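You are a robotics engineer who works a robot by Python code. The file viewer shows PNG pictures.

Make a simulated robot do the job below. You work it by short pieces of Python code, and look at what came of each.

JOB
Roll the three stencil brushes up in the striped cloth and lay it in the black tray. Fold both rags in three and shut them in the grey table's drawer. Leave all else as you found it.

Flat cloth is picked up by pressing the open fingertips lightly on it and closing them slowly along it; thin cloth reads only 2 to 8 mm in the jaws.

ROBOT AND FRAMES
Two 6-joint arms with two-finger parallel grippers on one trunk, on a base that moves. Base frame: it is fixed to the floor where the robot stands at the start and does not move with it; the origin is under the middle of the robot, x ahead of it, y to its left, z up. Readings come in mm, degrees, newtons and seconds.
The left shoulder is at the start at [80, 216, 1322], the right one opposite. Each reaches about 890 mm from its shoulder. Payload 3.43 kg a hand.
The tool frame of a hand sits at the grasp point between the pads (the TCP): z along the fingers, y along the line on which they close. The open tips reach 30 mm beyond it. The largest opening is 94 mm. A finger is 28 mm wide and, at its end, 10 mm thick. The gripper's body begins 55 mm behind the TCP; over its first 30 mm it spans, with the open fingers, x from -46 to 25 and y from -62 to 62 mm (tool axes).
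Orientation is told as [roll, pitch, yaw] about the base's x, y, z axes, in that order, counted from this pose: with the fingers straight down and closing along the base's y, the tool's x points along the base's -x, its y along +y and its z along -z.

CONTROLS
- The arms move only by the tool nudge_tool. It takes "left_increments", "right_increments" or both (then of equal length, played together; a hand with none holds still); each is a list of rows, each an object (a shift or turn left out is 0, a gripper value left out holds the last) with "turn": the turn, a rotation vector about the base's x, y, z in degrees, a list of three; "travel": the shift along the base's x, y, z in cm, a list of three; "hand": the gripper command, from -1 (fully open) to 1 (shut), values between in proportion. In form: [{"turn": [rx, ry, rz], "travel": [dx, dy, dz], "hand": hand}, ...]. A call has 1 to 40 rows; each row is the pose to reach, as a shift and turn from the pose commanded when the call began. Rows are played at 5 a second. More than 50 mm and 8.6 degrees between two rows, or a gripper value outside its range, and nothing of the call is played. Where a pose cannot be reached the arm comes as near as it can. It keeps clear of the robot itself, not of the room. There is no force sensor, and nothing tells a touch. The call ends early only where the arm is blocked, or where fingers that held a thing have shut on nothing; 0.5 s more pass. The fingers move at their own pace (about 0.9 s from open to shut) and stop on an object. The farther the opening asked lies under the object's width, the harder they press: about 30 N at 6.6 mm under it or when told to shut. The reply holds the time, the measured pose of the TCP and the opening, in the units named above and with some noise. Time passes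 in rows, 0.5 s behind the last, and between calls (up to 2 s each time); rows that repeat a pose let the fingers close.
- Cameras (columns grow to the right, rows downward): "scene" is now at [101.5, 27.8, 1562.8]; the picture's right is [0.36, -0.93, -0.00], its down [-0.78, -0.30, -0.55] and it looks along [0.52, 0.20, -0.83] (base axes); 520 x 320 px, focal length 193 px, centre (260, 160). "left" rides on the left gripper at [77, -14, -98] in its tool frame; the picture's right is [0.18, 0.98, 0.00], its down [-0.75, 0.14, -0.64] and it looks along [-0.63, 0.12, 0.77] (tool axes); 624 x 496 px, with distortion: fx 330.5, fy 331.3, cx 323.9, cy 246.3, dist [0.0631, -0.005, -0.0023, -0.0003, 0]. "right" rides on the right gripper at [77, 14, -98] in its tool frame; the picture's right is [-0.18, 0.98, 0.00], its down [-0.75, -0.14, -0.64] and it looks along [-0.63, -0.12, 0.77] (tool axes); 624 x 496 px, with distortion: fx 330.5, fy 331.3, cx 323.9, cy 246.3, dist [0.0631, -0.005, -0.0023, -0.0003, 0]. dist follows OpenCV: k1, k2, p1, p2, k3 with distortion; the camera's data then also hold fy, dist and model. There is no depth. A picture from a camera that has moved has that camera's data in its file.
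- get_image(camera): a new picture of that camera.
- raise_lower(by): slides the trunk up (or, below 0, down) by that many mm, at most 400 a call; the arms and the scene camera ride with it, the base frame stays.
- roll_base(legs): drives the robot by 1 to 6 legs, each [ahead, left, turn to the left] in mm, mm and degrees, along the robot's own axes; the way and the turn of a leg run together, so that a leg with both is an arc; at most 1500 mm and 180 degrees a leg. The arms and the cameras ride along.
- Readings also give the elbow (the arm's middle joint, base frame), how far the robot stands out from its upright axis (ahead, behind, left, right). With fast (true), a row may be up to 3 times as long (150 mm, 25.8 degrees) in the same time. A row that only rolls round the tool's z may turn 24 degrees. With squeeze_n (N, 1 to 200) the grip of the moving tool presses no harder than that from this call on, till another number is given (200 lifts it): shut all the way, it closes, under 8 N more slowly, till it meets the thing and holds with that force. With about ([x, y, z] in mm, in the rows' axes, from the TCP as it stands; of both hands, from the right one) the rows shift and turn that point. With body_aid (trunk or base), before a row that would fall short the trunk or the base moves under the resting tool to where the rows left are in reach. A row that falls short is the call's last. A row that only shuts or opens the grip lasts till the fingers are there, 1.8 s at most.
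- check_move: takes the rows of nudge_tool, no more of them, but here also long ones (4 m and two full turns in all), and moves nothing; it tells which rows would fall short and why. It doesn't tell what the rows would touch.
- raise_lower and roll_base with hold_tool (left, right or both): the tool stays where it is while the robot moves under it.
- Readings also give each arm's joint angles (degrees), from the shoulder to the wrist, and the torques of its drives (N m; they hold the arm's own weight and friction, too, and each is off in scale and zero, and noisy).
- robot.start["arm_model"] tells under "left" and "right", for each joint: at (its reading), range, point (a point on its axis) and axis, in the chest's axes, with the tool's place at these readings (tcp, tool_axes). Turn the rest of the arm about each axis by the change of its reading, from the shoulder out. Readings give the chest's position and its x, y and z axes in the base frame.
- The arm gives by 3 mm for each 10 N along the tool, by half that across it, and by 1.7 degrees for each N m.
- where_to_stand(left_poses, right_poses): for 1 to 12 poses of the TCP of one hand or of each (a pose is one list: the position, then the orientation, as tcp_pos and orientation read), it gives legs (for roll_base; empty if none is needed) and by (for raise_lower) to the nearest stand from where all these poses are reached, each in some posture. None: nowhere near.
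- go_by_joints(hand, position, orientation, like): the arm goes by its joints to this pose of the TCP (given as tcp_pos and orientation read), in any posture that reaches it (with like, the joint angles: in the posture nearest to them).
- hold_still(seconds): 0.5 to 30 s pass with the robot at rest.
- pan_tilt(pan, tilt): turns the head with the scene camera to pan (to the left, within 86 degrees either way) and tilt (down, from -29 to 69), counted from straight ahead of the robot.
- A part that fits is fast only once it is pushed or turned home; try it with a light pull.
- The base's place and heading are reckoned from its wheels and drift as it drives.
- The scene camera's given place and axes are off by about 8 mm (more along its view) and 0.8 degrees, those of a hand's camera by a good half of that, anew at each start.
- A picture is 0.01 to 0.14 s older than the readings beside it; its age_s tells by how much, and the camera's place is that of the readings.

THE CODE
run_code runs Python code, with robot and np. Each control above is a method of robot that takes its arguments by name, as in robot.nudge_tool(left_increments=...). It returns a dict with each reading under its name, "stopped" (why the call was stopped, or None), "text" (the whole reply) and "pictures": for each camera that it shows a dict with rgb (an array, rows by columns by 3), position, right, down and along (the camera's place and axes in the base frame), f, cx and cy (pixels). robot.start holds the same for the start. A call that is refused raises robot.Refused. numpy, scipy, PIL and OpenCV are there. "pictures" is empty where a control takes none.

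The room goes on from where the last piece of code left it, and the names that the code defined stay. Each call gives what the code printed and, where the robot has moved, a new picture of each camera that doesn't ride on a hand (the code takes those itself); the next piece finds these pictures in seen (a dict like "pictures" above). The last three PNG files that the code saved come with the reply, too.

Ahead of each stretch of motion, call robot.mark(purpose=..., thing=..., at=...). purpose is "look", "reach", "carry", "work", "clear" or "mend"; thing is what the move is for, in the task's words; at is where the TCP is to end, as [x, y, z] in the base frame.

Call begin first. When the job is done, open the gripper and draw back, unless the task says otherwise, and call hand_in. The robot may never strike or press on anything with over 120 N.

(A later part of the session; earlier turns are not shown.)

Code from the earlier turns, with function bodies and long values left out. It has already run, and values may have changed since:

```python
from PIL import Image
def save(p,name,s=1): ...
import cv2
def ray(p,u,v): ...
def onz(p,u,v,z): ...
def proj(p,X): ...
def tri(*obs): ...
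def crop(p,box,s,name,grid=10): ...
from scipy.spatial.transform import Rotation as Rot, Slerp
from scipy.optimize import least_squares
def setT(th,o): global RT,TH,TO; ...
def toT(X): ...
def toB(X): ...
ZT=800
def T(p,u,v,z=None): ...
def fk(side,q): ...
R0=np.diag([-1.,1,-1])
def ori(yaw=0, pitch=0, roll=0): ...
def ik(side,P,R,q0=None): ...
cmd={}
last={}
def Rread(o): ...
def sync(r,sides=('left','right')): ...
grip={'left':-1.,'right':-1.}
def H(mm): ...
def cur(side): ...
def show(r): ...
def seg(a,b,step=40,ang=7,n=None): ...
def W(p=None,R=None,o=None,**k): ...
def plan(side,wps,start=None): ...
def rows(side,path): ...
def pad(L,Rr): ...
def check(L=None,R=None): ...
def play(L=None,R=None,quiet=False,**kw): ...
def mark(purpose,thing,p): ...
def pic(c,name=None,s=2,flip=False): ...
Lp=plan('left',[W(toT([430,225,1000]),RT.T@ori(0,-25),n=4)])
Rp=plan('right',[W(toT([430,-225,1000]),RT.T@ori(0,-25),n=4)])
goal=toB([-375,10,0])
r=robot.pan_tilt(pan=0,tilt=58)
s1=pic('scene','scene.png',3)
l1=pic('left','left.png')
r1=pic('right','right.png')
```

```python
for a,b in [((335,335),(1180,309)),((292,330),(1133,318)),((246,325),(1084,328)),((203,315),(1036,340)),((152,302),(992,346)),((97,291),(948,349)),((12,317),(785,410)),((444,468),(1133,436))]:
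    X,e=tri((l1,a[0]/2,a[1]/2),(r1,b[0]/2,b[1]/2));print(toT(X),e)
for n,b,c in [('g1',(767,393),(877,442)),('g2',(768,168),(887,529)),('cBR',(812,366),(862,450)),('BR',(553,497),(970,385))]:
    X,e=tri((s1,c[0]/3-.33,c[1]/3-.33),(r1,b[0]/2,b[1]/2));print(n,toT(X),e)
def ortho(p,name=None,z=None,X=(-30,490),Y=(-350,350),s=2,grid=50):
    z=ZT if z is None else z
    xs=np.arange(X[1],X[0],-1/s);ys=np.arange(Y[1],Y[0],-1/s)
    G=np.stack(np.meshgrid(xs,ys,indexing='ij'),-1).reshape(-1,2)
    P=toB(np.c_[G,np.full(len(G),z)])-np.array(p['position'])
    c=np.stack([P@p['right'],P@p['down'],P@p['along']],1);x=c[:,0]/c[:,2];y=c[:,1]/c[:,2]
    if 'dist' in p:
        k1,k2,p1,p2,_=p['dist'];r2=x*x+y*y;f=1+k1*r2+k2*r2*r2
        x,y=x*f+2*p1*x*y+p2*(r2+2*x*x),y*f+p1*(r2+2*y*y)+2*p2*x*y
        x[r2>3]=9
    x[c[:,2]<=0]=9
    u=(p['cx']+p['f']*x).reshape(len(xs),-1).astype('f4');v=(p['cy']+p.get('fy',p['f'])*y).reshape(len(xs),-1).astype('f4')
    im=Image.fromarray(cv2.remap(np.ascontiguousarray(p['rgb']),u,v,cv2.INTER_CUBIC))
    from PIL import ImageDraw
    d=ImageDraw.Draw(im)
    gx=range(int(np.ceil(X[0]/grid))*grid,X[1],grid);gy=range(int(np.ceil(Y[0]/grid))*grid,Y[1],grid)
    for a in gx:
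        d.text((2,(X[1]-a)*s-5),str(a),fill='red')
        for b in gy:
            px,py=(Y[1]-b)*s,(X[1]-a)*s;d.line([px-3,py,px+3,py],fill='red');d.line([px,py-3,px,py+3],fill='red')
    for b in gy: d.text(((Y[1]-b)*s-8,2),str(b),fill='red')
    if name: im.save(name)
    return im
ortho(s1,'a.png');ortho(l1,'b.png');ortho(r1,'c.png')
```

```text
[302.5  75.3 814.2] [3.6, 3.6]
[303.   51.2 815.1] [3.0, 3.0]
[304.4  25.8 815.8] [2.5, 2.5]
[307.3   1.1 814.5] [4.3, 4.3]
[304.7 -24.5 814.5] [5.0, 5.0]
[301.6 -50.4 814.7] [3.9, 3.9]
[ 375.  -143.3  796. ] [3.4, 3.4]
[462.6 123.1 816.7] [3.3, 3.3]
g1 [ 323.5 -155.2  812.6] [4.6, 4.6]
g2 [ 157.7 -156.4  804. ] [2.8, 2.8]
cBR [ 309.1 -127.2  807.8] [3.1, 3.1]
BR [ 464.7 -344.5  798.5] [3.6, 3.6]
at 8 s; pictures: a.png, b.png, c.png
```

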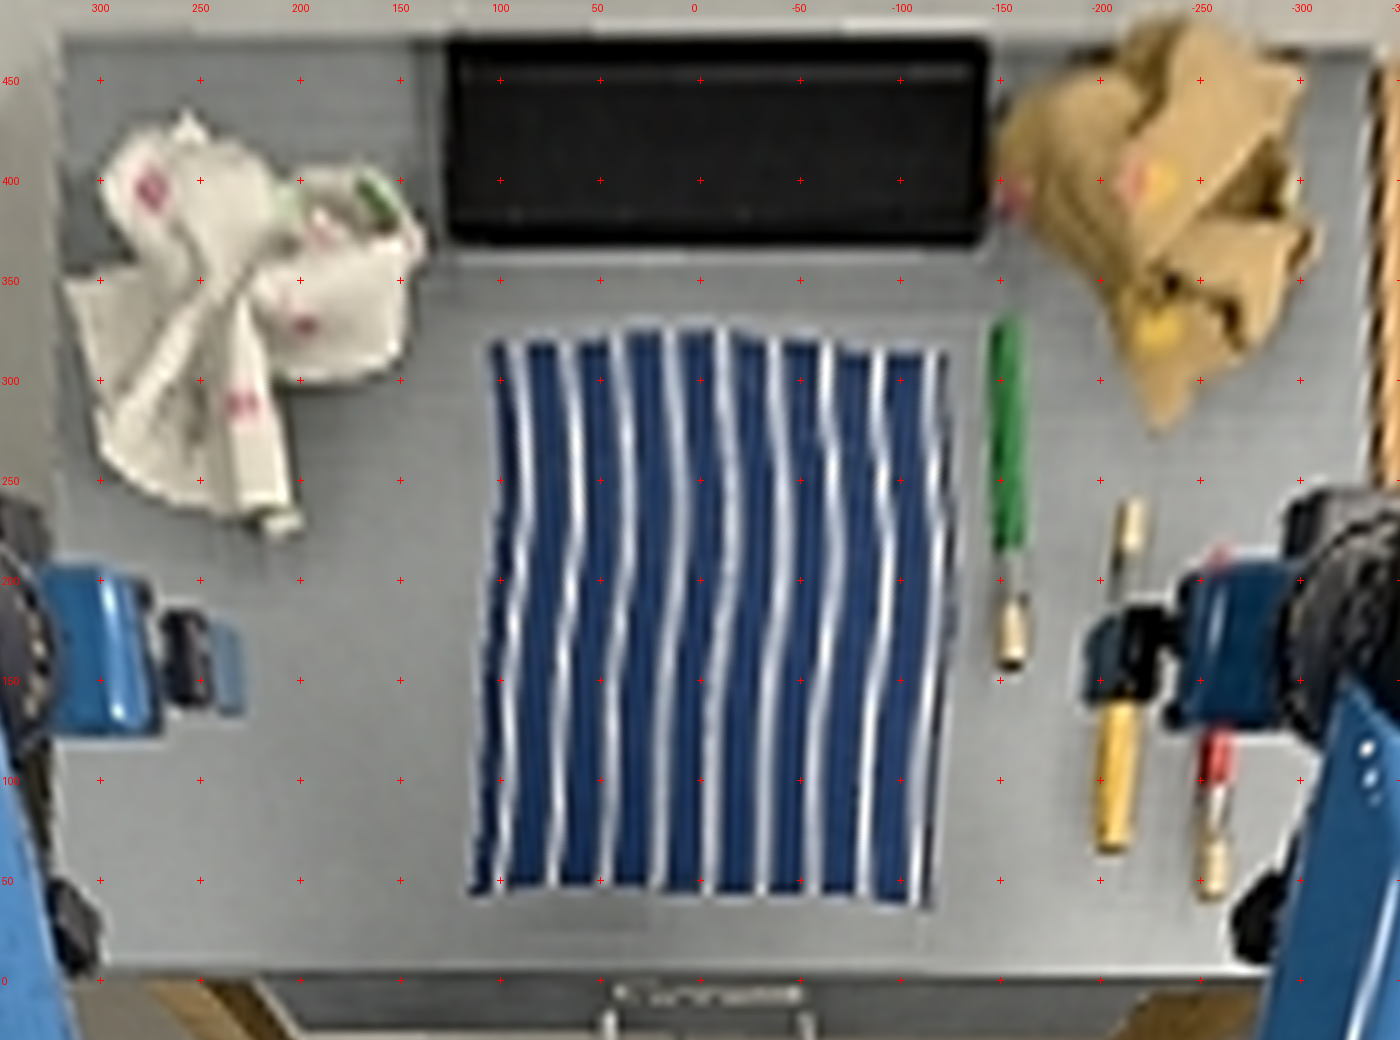

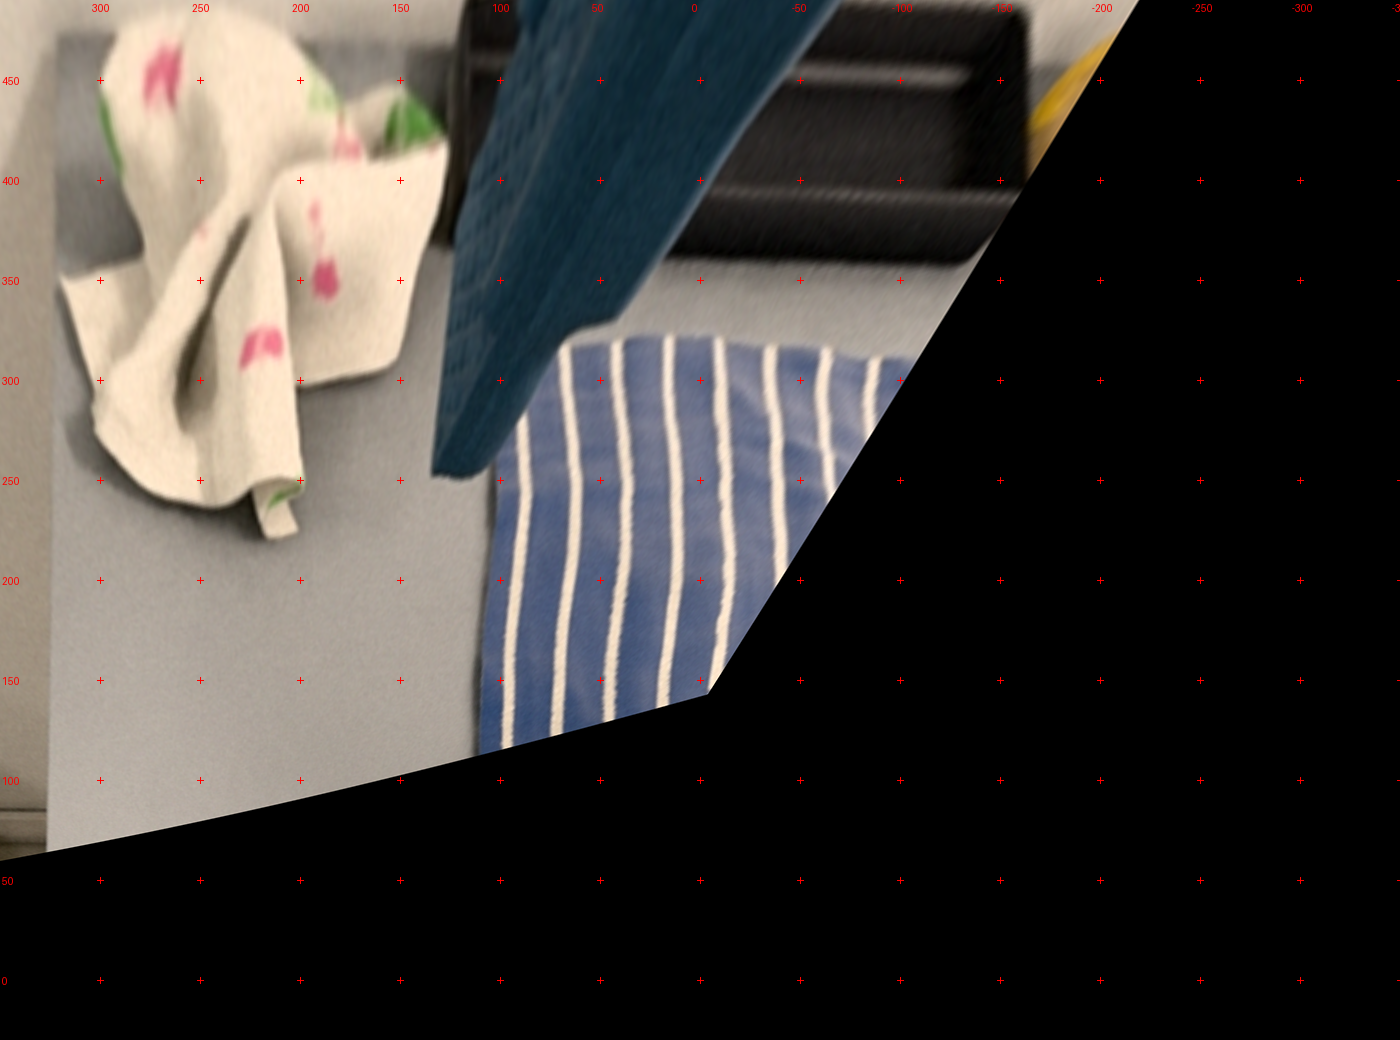

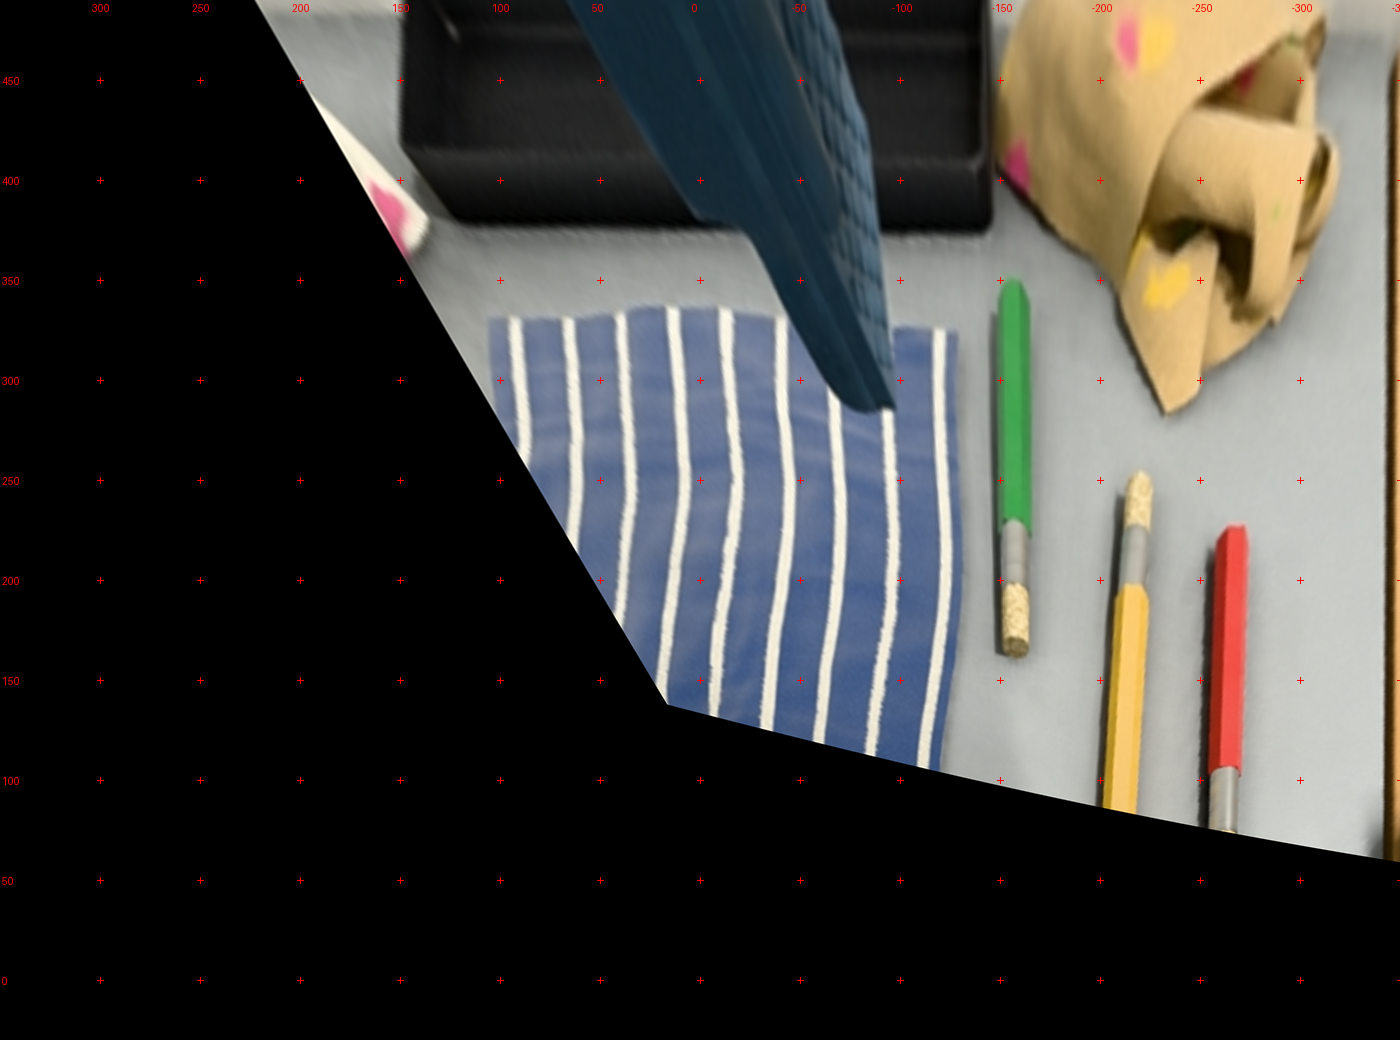

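```python
mark('reach','red stencil brush',[110,-255,900])
r=robot.raise_lower(by=-85);sync(r);show(r)
l2=pic('left');r2=pic('right')
Rp=plan('right',[W([110,-255,900],ori(0,-10),o=44,n=4)])
check(None,Rp)
```

```text
l [ 51.5 240.5 915.8] rpy [ -0.1 -25.2   0.3] open 94.0 q [2, -8, 0, 134, 1, -101, -2]
r [  53.7 -209.5  916.4] rpy [  0.1 -25.1   0.4] open 94.0 q [2, -8, 0, 135, 1, -101, -2]
t 9.2 chest [-377.    12.6 1307. ] stopped None
every row is in reach
at 9 s; pictures: scene
```

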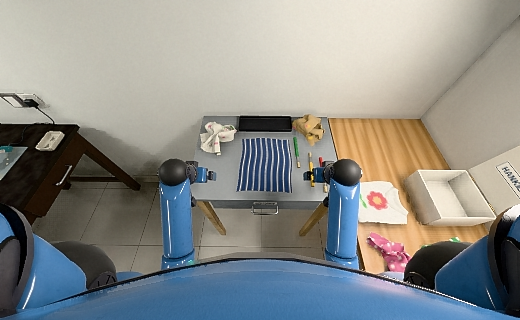

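```python
r=play(None,Rp)
r3=pic('right','a.png');save(r2,'b.png',2);save(l2,'c.png',2)
```

```text
l [ 52.  240.3 915.2] rpy [ -0.1 -25.2   0.3] open 94.0 q [2, -8, 0, 134, 1, -101, -2]
r [ 110.6 -255.7  900.1] rpy [ -0.1 -10.    0.1] open 44.3 q [8, 9, 0, 116, 1, -114, -8]
t 10.5 chest [-376.3   12.4 1307. ] stopped None
at 10 s; pictures: scene, a.png, b.png, c.png
```

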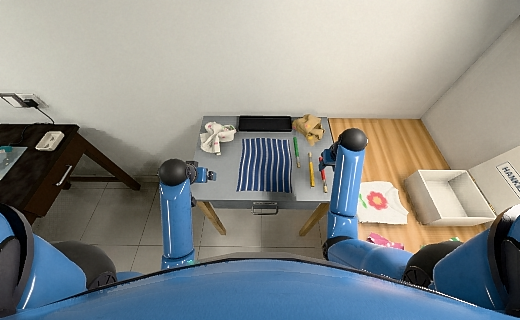

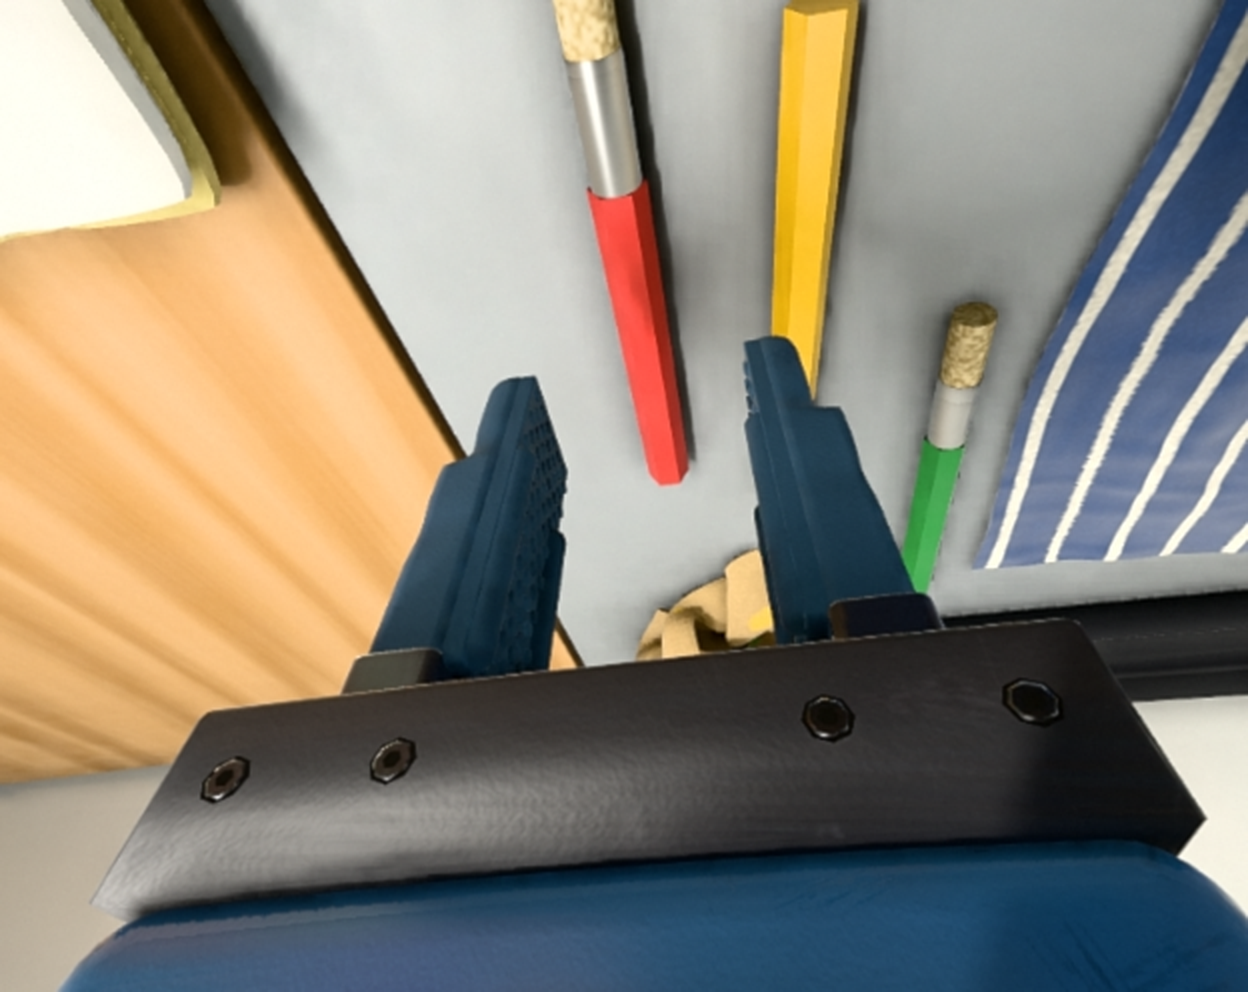

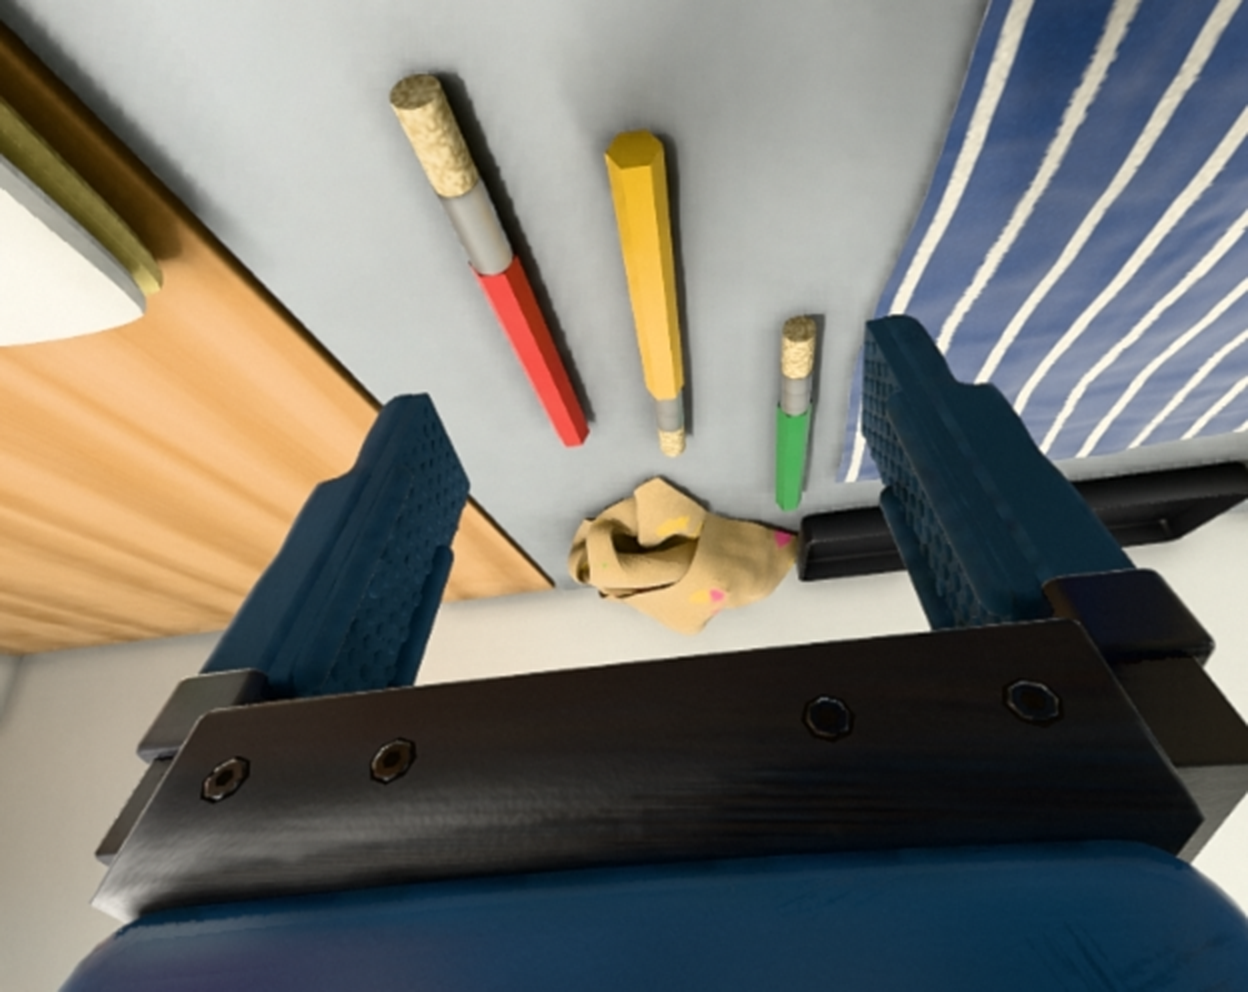

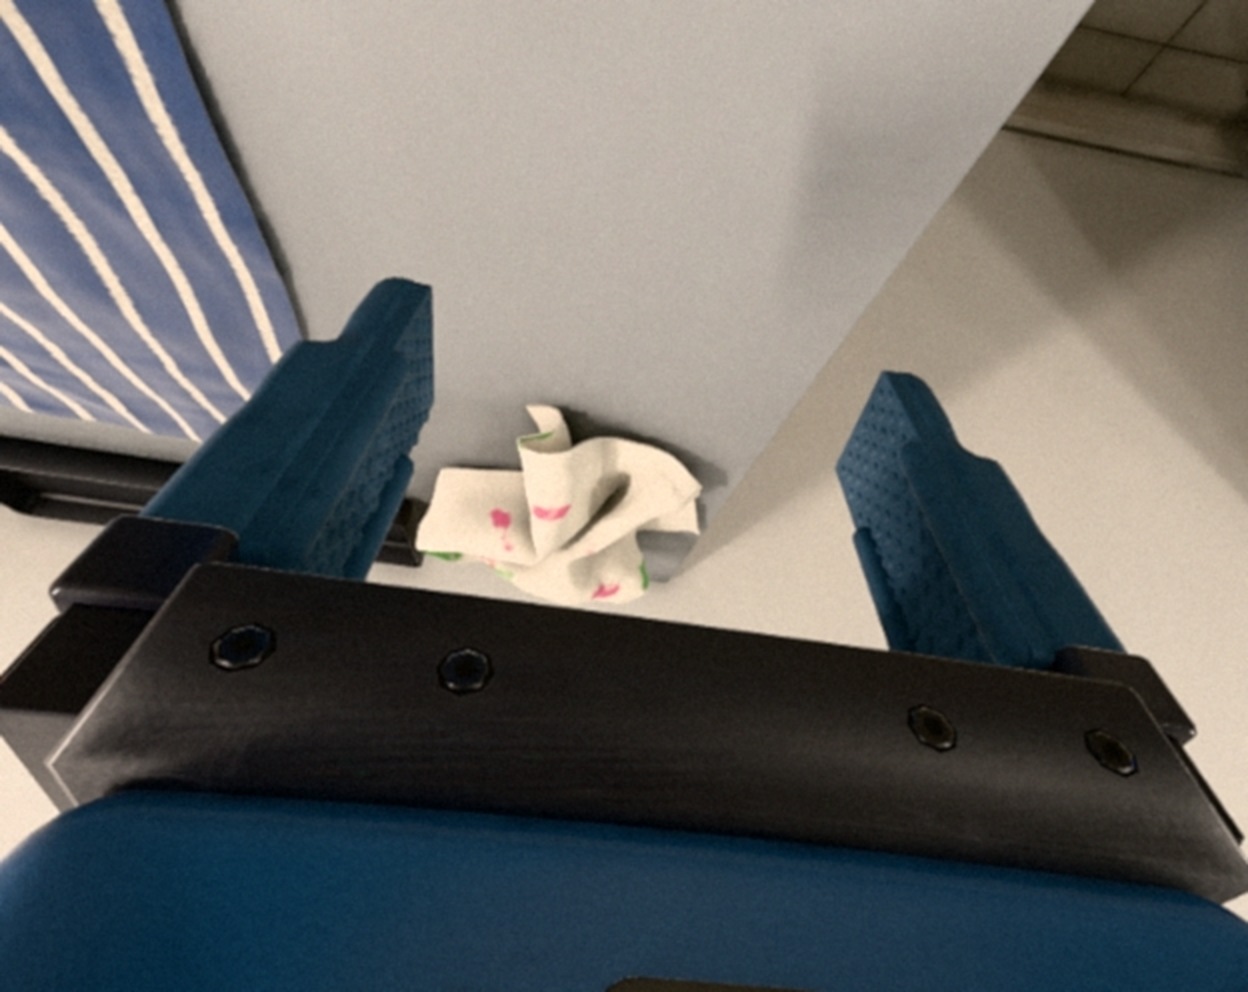

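```python
CAL={c:np.zeros(6) for c in ('left','right','scene')}
def fix(p,c,x=None):
    x=CAL[c] if x is None else x
    M=np.stack([p['right'],p['down'],p['along']],1);u_,_,vt=np.linalg.svd(M);M=u_@vt
    q=dict(p);q['position']=np.array(p['position'])+M@x[3:];M=M@Rot.from_rotvec(np.radians(x[:3])).as_matrix()
    q['right'],q['down'],q['along']=M.T;return q
PI=dict(r1=(r1,'right',2),r2=(r2,'right',2),r3=(r3,'right',2),l1=(l1,'left',2),l2=(l2,'left',2),s1=(s1,'scene',3))
def sc(X,Y): return tuple((proj(s1,toB([X,Y,800]))[0]+.5)*3-.5)
OBS=[(1.5,dict(r1=(812,366),r2=(838,482),r3=(974,569))),
(1.5,dict(r1=(825,365),r2=(852,481),r3=(992,568),s1=sc(314,-115))),
(1.5,dict(r3=(1051,561),l1=(42,276),l2=(29,412),s1=sc(315,-89))),
(1.5,dict(r3=(1111,561),l1=(97,291),l2=(87,419),s1=sc(319,-63))),
(1.5,dict(r1=(948,349),r3=(1166,555),l1=(152,302),l2=(143,430),s1=sc(321,-37))),
(1.5,dict(r1=(992,346),r3=(1229,552),l1=(203,315),l2=(198,441),s1=sc(325,-11))),
(1.5,dict(r1=(1036,340),r2=(1083,456),l1=(246,325),s1=sc(325,15))),
(1.5,dict(r1=(1084,328),r2=(1135,446),l1=(292,330),s1=sc(322,41))),
(1.5,dict(r1=(1133,318),r2=(1186,438),l1=(335,335),s1=sc(319,67))),
(1.5,dict(r1=(1180,309),r2=(1237,430),s1=sc(319,92))),
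(None,dict(r1=(566,306),r2=(572,445),r3=(668,484))),
(None,dict(r1=(648,356),r2=(658,477),s1=sc(274,-231))),
(0,dict(r1=(553,497),r2=(554,586),s1=sc(466,-338))),
(None,dict(r1=(768,173),r2=(799,326),r3=(974,316),s1=sc(158,-155))),
(None,dict(r1=(767,394),r2=(788,510))),
(None,dict(l1=(552,274),l2=(527,406))),(None,dict(l1=(583,277),l2=(560,409))),
(None,dict(l1=(706,426),l2=(698,533),s1=sc(349,318))),(0,dict(l1=(675,492),l2=(665,581),s1=sc(469,320))),
(None,dict(l1=(526,396),l2=(501,517),s1=sc(327,197))),(None,dict(l1=(620,476),l2=(606,591),s1=sc(395,274)))]
# fingertips seen by the hand cameras (tool frame): inner corners of the tips
def toolcam(p,r,side):
    P=np.array(r[side+'_tcp_pos']);R=Rread(r[side+'_orientation']);q=dict(p)
    q['position']=R.T@(p['position']-P)
    for k in('right','down','along'):q[k]=R.T@p[k]
    return q
tcL=toolcam(p0_left,robot.start,'left');tcR=toolcam(p0_right,robot.start,'right')
TIPS=[('left',tcL,(1,-47),(431,286)),('left',tcL,(1,47),(884,372)),('left',tcL,(-1,47),(837,467)),
('right',tcR,(1,-47),(427,394)),('right',tcR,(-1,-47),(470,486)),('right',tcR,(1,47),(866,321)),('right',tcR,(1,-22.1),(535,376)),('right',tcR,(1,22.1),(744,341))]
for c,tc,(sx,y),uv in TIPS: print(c,(proj(tc,[sx*14,y,30])[0]+.5)*2,uv)
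def ba(OBS,tips=True):
    X0=[tri(*[(PI[k][0],(u+.5)/PI[k][2]-.5,(v+.5)/PI[k][2]-.5) for k,(u,v) in o.items()])[0] for _,o in OBS]
    def f(x):
        cal=dict(left=x[:6],right=x[6:12],scene=x[12:18]);z=x[18];X=x[21:].reshape(-1,3);res=[]
        F={k:fix(p,c,cal[c]) for k,(p,c,_) in PI.items()}
        for (dz,o),Xi in zip(OBS,X):
            for k,uv in o.items(): res+=list((proj(F[k],Xi)[0]-((np.array(uv)+.5)/PI[k][2]-.5))/0.7)
            if dz is not None: res.append((Xi[2]-z-dz)/1.0)
        if tips:
            for c,tc,(sx,y),uv in TIPS: res+=list((proj(fix(tc,c,cal[c]),[sx*x[19],y,x[20]])[0]-((np.array(uv)+.5)/2-.5))/1.5)
        res+=[(x[19]-13)/2,(x[20]-30)/1]
        res+=list(x[:18]/np.array([.4,.4,.4,3,3,4]*2+[.6,.6,.6,6,6,9]))
        return np.array(res)
    r=least_squares(f,np.r_[np.zeros(18),801,13,30,np.ravel(X0)],loss='soft_l1')
    cov=np.linalg.inv(r.jac.T@r.jac)
    print('z',r.x[18],'+-',cov[18,18]**.5,'rms',np.sqrt(np.mean(r.fun**2)),r.x[19:21]);print(np.array2string(r.x[:18].reshape(3,6),precision=2));return r
b=ba(OBS,False);b=ba(OBS,True)
```

```text
left [428.9 296.8] (431, 286)
left [870.9 373.9] (884, 372)
left [824.8 473.8] (837, 467)
right [426.9 370.2] (427, 394)
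right [473.3 471.1] (470, 486)
right [872.  292.5] (866, 321)
right [538.3 351.7] (535, 376)
right [746.1 315.5] (744, 341)
z 806.3535338421435 +- 4.346038410862266 rms 5.038375089220045 [13. 30.]
[[ -3.67  -0.22  -0.33  -0.77 -17.66   0.09]
 [ -0.74   0.26  -0.25   1.15   0.62  -3.42]
 [  0.55  -0.03   0.65   0.09  -1.59  -7.65]]
z 801.0052288458381 +- 2.3036203297097697 rms 5.128434341137547 [13.4 29.2]
[[-1.05 -0.16  0.2  -1.47 -1.68  2.74]
 [-0.68  0.24 -0.09  0.08 -5.55 -2.59]
 [ 0.28  0.02  0.64 -0.17 -1.1  -4.09]]
at 10 s; pictures: none, as the robot has not moved
```

```python
def resid(b):
    x=b.x;cal=dict(left=x[:6],right=x[6:12],scene=x[12:18]);X=x[21:].reshape(-1,3)
    for (dz,o),Xi in zip(OBS,X):
        print(toT(Xi),{k:np.round(proj(fix(PI[k][0],PI[k][1],cal[PI[k][1]]),Xi)[0]-((np.array(uv)+.5)/PI[k][2]-.5),1).tolist() for k,uv in o.items()})
resid(b)
```

```text
[ 319.1 -125.8  802.5] {'r1': [0.1, 0.1], 'r2': [-0.4, -0.2], 'r3': [0.2, 0.1]}
[ 320.  -117.3  802.6] {'r1': [0.1, 0.0], 'r2': [-0.3, -0.3], 'r3': [0.2, 0.1], 's1': [0.2, -0.3]}
[320.6 -90.2 802. ] {'r3': [0.1, 0.2], 'l1': [1.6, 1.9], 'l2': [-27.6, -4.6], 's1': [-0.0, -0.1]}
[325.4 -62.6 802.5] {'r3': [0.0, -0.1], 'l1': [3.7, 2.3], 'l2': [-23.2, -1.1], 's1': [-0.3, -0.2]}
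[327.3 -37.8 801.6] {'r1': [0.4, 0.3], 'r3': [0.0, 0.1], 'l1': [0.7, 1.4], 'l2': [-23.6, -2.8], 's1': [-0.1, -0.1]}
[330.4 -10.6 802.1] {'r1': [0.1, -0.1], 'r3': [0.0, 0.3], 'l1': [1.1, 1.2], 'l2': [-22.1, -2.7], 's1': [-0.3, 0.1]}
[328.   14.3 803.9] {'r1': [-0.0, -0.5], 'r2': [-0.4, 0.1], 'l1': [0.3, -0.0], 's1': [-0.0, 0.3]}
[325.8  41.1 803. ] {'r1': [-0.3, -0.1], 'r2': [0.0, 0.1], 'l1': [0.2, -0.1], 's1': [-0.2, 0.3]}
[324.1  66.7 802.8] {'r1': [-1.4, 0.1], 'r2': [0.6, -0.3], 'l1': [0.1, 0.2], 's1': [-0.1, 0.2]}
[324.   92.1 802.4] {'r1': [-1.6, 0.3], 'r2': [1.0, -0.2], 's1': [-0.1, 0.3]}
[ 210.7 -263.8  812.2] {'r1': [0.3, -0.6], 'r2': [0.0, 0.1], 'r3': [-0.2, 0.2]}
[ 278.1 -230.4  802.7] {'r1': [-0.5, -0.2], 'r2': [0.3, 0.2], 's1': [-0.4, -0.3]}
[ 464.8 -346.4  800.6] {'r1': [-0.1, -0.2], 'r2': [0.3, 0.8], 's1': [0.9, 0.7]}
[ 160.  -156.6  803.5] {'r1': [0.1, -0.5], 'r2': [0.4, 0.4], 'r3': [-0.4, 0.0], 's1': [0.4, -0.0]}
[ 325.8 -157.1  814.1] {'r1': [0.0, -0.0], 'r2': [-0.0, 0.0]}
[235.3 200.  798.8] {'l1': [-0.7, -0.1], 'l2': [0.6, 0.1]}
[233.5 216.5 798.6] {'l1': [-1.0, -0.1], 'l2': [0.8, 0.1]}
[356.9 317.9 805.9] {'l1': [-0.8, -0.0], 'l2': [0.7, 0.0], 's1': [0.0, -0.0]}
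[488.9 321.2 801.4] {'l1': [-0.9, -0.1], 'l2': [1.2, -0.4], 's1': [0.1, -0.9]}
[316.1 189.8 828.9] {'l1': [-0.8, -0.2], 'l2': [0.8, 0.2], 's1': [0.3, 0.0]}
[365.9 259.7 851.7] {'l1': [-0.5, -0.1], 'l2': [0.4, 0.1], 's1': [-0.1, -0.1]}
at 10 s; pictures: none, as the robot has not moved
```

```python
del OBS[2][1]['l2'];OBS[3][1]['l2']=(29,412);OBS[4][1]['l2']=(87,419);OBS[5][1]['l2']=(143,430);OBS[6][1]['l2']=(198,441)
b=ba(OBS,True);resid(b)
CAL=dict(left=b.x[:6].copy(),right=b.x[6:12].copy(),scene=b.x[12:18].copy());ZT=float(b.x[18])
def pic(c,name=None,s=2):
    p=fix(robot.get_image(camera=c)['pictures'][c],c)
    if name: save(p,name,s)
    return p
def T2(p,U,V,dz=0,s=2): return toT(onz(p,(U+.5)/s-.5,(V+.5)/s-.5,ZT+dz))
f2=fix(r2,'right');f3=fix(r3,'right')
print('red',T2(f2,416,92,7),T2(f2,572,445,14),T2(f3,668,484,14),T2(f3,612,199,14),'w',T2(f3,588,195,7),T2(f3,648,184,7))
print('yel',T2(f2,635,149,8),T2(f2,672,456,13),'w',T2(f2,606,154,8),T2(f2,664,144,8))
print('grn',T2(f2,799,326,7),T2(f2,788,510,14),'w',T2(f3,924,442,7),T2(f3,964,444,7))
```

```text
z 798.4725374983063 +- 1.7408431723099826 rms 0.5320875434770336 [13.2 29.9]
[[ 0.09 -0.02 -0.5  -1.41  1.28  4.15]
 [-0.32  0.07 -0.26  0.52 -5.17 -1.07]
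 [ 0.07  0.11  0.11 -0.07 -1.33 -3.02]]
[ 318.2 -126.7  800. ] {'r1': [0.2, 0.1], 'r2': [-0.4, -0.2], 'r3': [0.1, 0.0]}
[ 319.  -118.2  800.1] {'r1': [0.2, 0.0], 'r2': [-0.3, -0.3], 'r3': [0.1, 0.1], 's1': [0.1, -0.3]}
[318.5 -91.8 800.1] {'r3': [-0.0, 0.1], 'l1': [0.1, -0.3], 's1': [0.1, -0.1]}
[322.1 -65.2 801.2] {'r3': [-0.1, -0.1], 'l1': [0.4, 0.2], 'l2': [-0.2, -0.4], 's1': [-0.0, -0.1]}
[325.1 -39.8 799.4] {'r1': [0.2, 0.2], 'r3': [0.0, -0.1], 'l1': [-1.0, -0.2], 'l2': [0.4, 0.4], 's1': [0.1, -0.1]}
[327.6 -13.  799.9] {'r1': [-0.2, -0.3], 'r3': [0.1, 0.1], 'l1': [-1.1, -0.3], 'l2': [0.9, 0.7], 's1': [-0.0, 0.1]}
[328.4  13.5 800.5] {'r1': [0.1, -0.3], 'r2': [-0.3, 0.2], 'l1': [0.9, -0.1], 's1': [-0.1, -0.1], 'l2': [-0.3, 0.0]}
[325.4  40.  799.9] {'r1': [-0.2, 0.1], 'r2': [0.2, 0.1], 'l1': [0.0, -0.2], 's1': [-0.1, 0.0]}
[323.5  65.7 799.7] {'r1': [-1.1, 0.1], 'r2': [1.1, -0.3], 'l1': [-0.2, 0.3], 's1': [-0.0, -0.1]}
[322.2  89.9 799.8] {'r1': [-1.6, 0.3], 'r2': [1.3, -0.1], 's1': [0.1, 0.1]}
[ 210.  -264.   810.9] {'r1': [0.6, -0.5], 'r2': [-0.1, 0.2], 'r3': [-0.3, 0.1]}
[ 277.4 -231.   800.7] {'r1': [-0.3, -0.2], 'r2': [0.2, 0.1], 's1': [-0.6, -0.2]}
[ 462.8 -346.7  798. ] {'r1': [0.0, -0.1], 'r2': [0.2, 0.9], 's1': [0.9, 1.1]}
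[ 159.5 -157.4  802.4] {'r1': [0.2, -0.2], 'r2': [0.3, 0.4], 'r3': [-0.3, -0.1], 's1': [0.1, -0.1]}
[ 324.6 -157.9  811.7] {'r1': [0.1, -0.0], 'r2': [-0.1, 0.0]}
[229.8 199.8 798.9] {'l1': [0.0, 0.0], 'l2': [-0.0, -0.0]}
[227.5 216.2 798.7] {'l1': [-0.3, -0.0], 'l2': [0.3, 0.0]}
[351.9 317.4 800.7] {'l1': [-0.5, 0.1], 'l2': [0.4, -0.0], 's1': [-0.1, 0.1]}
[473.2 319.4 798.3] {'l1': [-0.8, -0.1], 'l2': [0.7, 0.4], 's1': [0.0, 0.3]}
[312.3 190.3 826.1] {'l1': [-0.3, -0.1], 'l2': [0.3, 0.1], 's1': [-0.0, -0.1]}
[362.4 260.4 846.6] {'l1': [-0.1, -0.1], 'l2': [0.1, 0.0], 's1': [-0.3, -0.1]}
red [  40.9 -257.2  805.5] [ 207.1 -263.3  812.5] [ 208.2 -263.6  812.5] [  95.3 -260.5  812.5] w [  96.5 -267.3  805.5] [  96.6 -251.2  805.5]
yel [  65.9 -207.2  806.5] [ 234.  -218.6  811.5] w [  65.7 -215.2  806.5] [  66.2 -199.2  806.5]
grn [ 154.8 -158.3  805.5] [ 322.8 -158.   812.5] w [ 212.6 -165.7  805.5] [ 216.9 -150.7  805.5]
at 10 s; pictures: none, as the robot has not moved
```

```python
ZG=ZT+33
A=plan('right',[W([124.5,-260.5,ZG+20],ori(-2.2,-3),o=36,n=2),W([124.5,-260.5,ZG],ori(-2.2,-3),n=2)])
B=plan('right',[W([135,-250,ZG+35],ori(3,-4),n=2,soft=1),W([247,-14,ZG+40],ori(88,0),ang=8.3,soft=1),W([247,-14,ZG+2.5],ori(90,0),n=3)],start=A[-1])
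check(None,A+B)
def qpath(side,path,every=1,dz=0):
    ch=toT(last['chest position']);q=np.array(last[side+'_joint angles']);Rc=RT.T@np.array(last['chest axes']).T
    for i,(p,R,h) in enumerate(path):
        q,e=ik(side,Rc.T@(p-ch-[0,0,dz]),Rc.T@R,q)
        if i%every==0 or e>1 or i==len(path)-1: print(i,p,q.round().astype(int).tolist(),round(e,1))
qpath('right',A+B,3)
```

```text
every row is in reach
0 [ 117.2 -257.8  875.7] [8, 10, 0, 110, 1, -113, -7] 0.0
3 [ 124.5 -260.5  831.5] [8, 11, 0, 100, 0, -108, -6] 0.0
6 [ 145.2 -228.5  866.9] [4, 15, 0, 102, 0, -112, -14] 0.0
9 [ 175.7 -164.2  868.3] [-4, 20, 0, 94, 1, -111, -29] 0.0
12 [206.3 -99.8 869.7] [-11, 27, 0, 84, 0, -109, -46] 0.0
15 [236.8 -35.5 871. ] [-17, 35, 0, 69, 0, -104, -63] 0.0
18 [247.  -14.  846.5] [-19, 39, 0, 59, 0, -98, -70] 0.0
19 [247. -14. 834.] [-19, 39, 0, 57, 0, -95, -71] 0.0
at 10 s; pictures: scene
```

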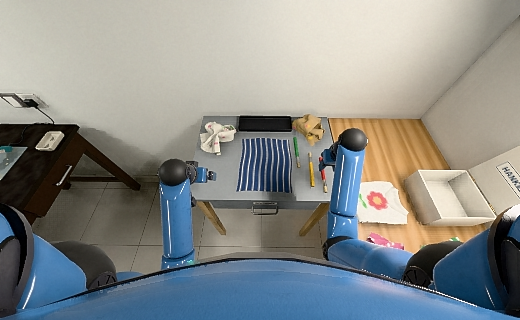

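```python
mark('reach','red stencil brush',[124.5,-260.5,ZG])
A=plan('right',[W([124.5,-260.5,ZG+20],ori(-2.2,-1),o=36,n=2),W([124.5,-260.5,ZG],ori(-2.2,0),n=2),W(o=0,n=1)])
r=play(None,A,squeeze_n=14)
print(r['right_joint torques'])
p=pic('right','a.png')
```

```text
l [ 51.6 240.6 915.2] rpy [ -0.1 -25.2   0.3] open 94.0 q [2, -8, 0, 134, 1, -101, -2]
r [ 124.4 -260.8  831.5] rpy [-0.3  0.2 -2.2] open 15.1 q [8, 12, 0, 98, 0, -110, -6]
t 13.5 chest [-376.8   12.6 1307. ] stopped None
[-1.31, 14.16, 0.37, 7.29, 0.06, -0.11, 0.17]
at 14 s; pictures: scene, a.png
```

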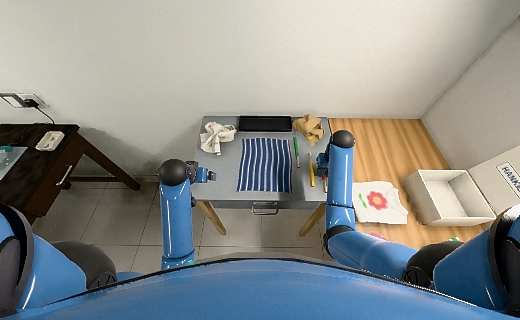

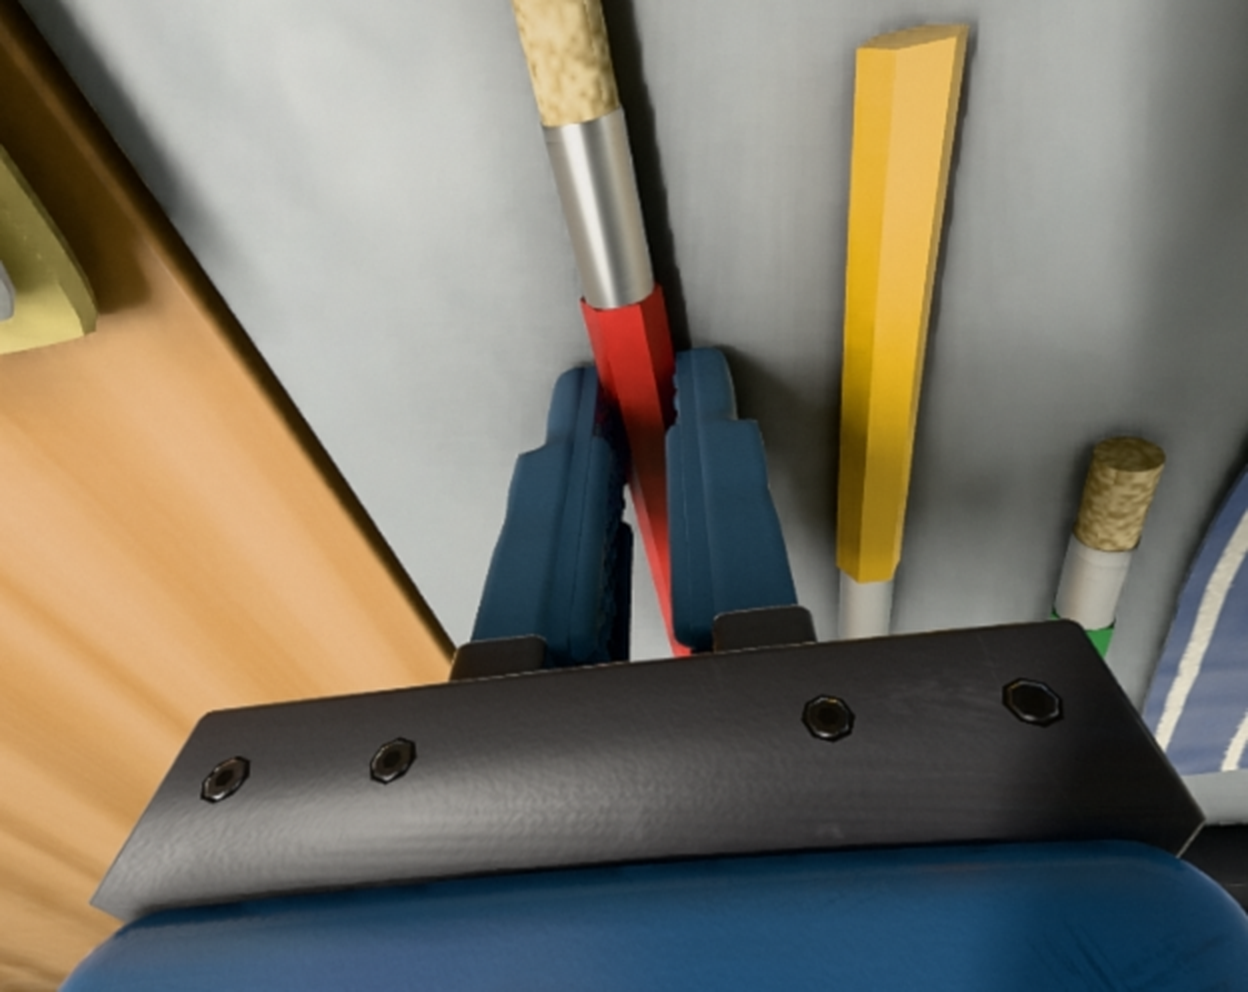

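```python
mark('carry','red stencil brush',[247,-14,ZG+2])
B=plan('right',[W([135,-250,ZG+35],ori(3,-3),n=2,soft=1),W([247,-14,ZG+36],ori(88,0),ang=8.3,soft=1),W([247,-14,ZG+2],ori(90,0),n=3)])
r=play(None,B)
p=pic('right','a.png');r4=p
ortho(p,'b.png',X=(130,400),Y=(-170,150),s=3)
```

```text
l [ 51.6 240.6 915.2] rpy [ -0.1 -25.2   0.3] open 94.0 q [2, -8, 0, 134, 1, -101, -2]
r [247.1 -13.5 833. ] rpy [ 0.   0.2 90. ] open 14.9 q [-19, 39, 0, 56, 0, -95, -71]
t 17.3 chest [-376.8   12.7 1307. ] stopped None
at 17 s; pictures: scene, a.png, b.png
```

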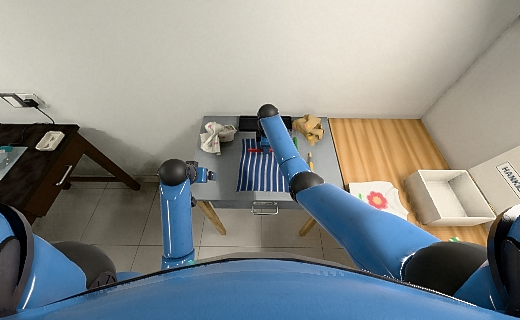

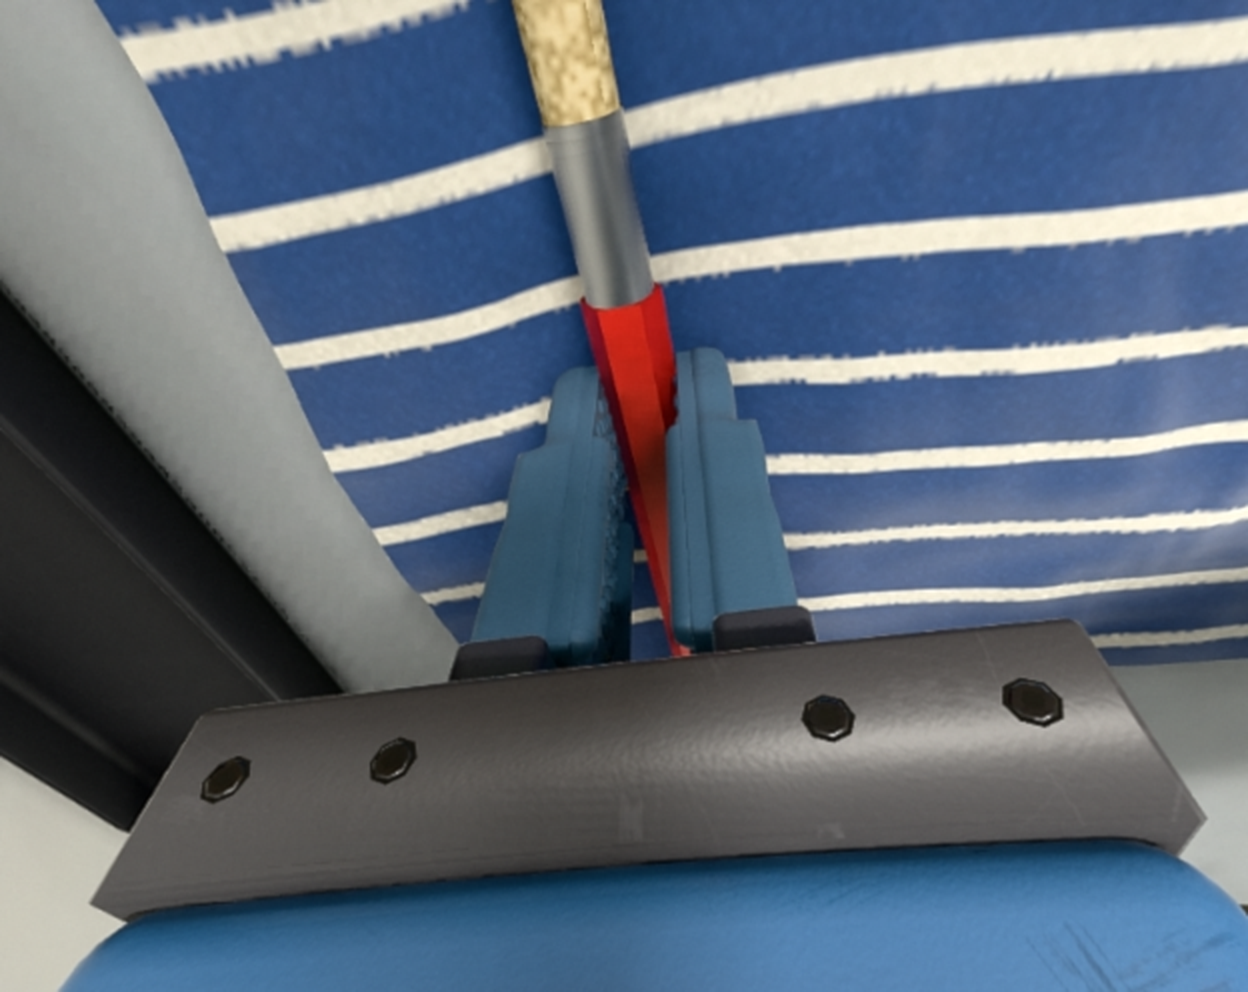

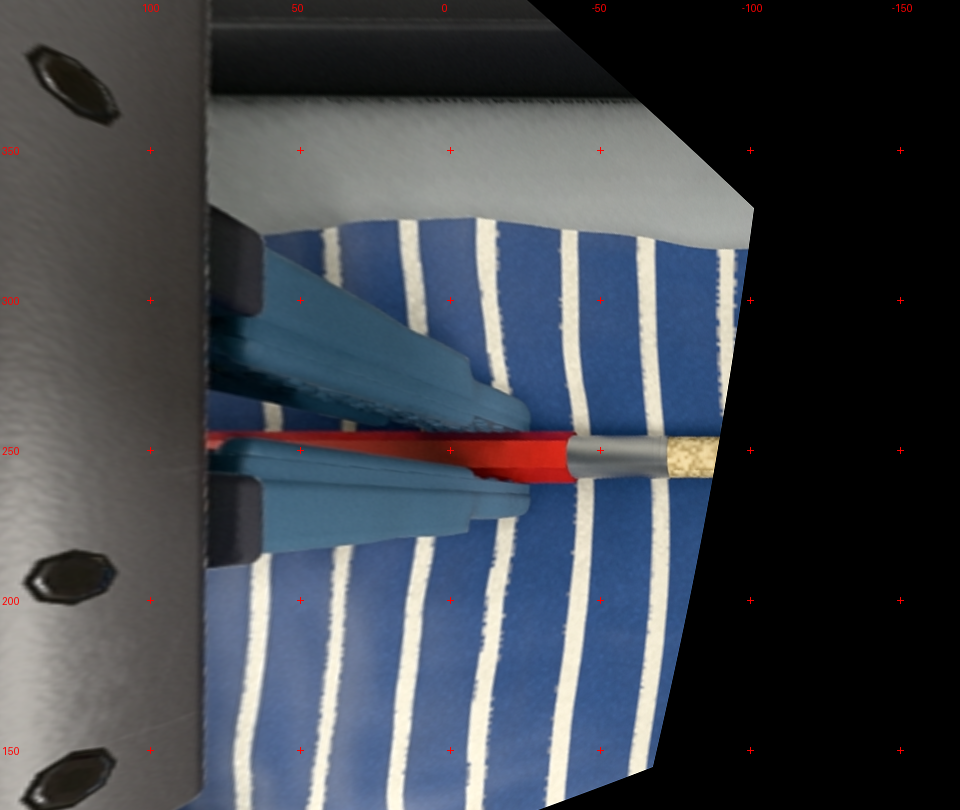

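```python
mark('clear','red stencil brush',[247,-14,ZG+30])
r=play(None,plan('right',[W(o=26,n=1),W([243,-20,ZG+28],o=28,n=1)]),quiet=True)
mark('reach','yellow stencil brush',[150,-213,ZG])
A=plan('right',[W([150,-213,ZG+32],ori(-2,-1),o=36,ang=8.4,soft=1),W([150,-213,ZG],ori(-3.9,0),n=2),W(o=0,n=1)])
r=play(None,A)
p=pic('right','a.png');ortho(pic('scene'),'b.png')
```

```text
l [ 51.6 240.6 915.2] rpy [ -0.1 -25.2   0.3] open 94.0 q [2, -8, 0, 134, 1, -101, -2]
r [ 150.6 -212.9  831.4] rpy [ 0.1  0.1 -3.7] open 14.9 q [2, 16, 0, 93, 0, -109, 2]
t 23.7 chest [-376.8   12.6 1307. ] stopped None
at 24 s; pictures: scene, a.png, b.png
```

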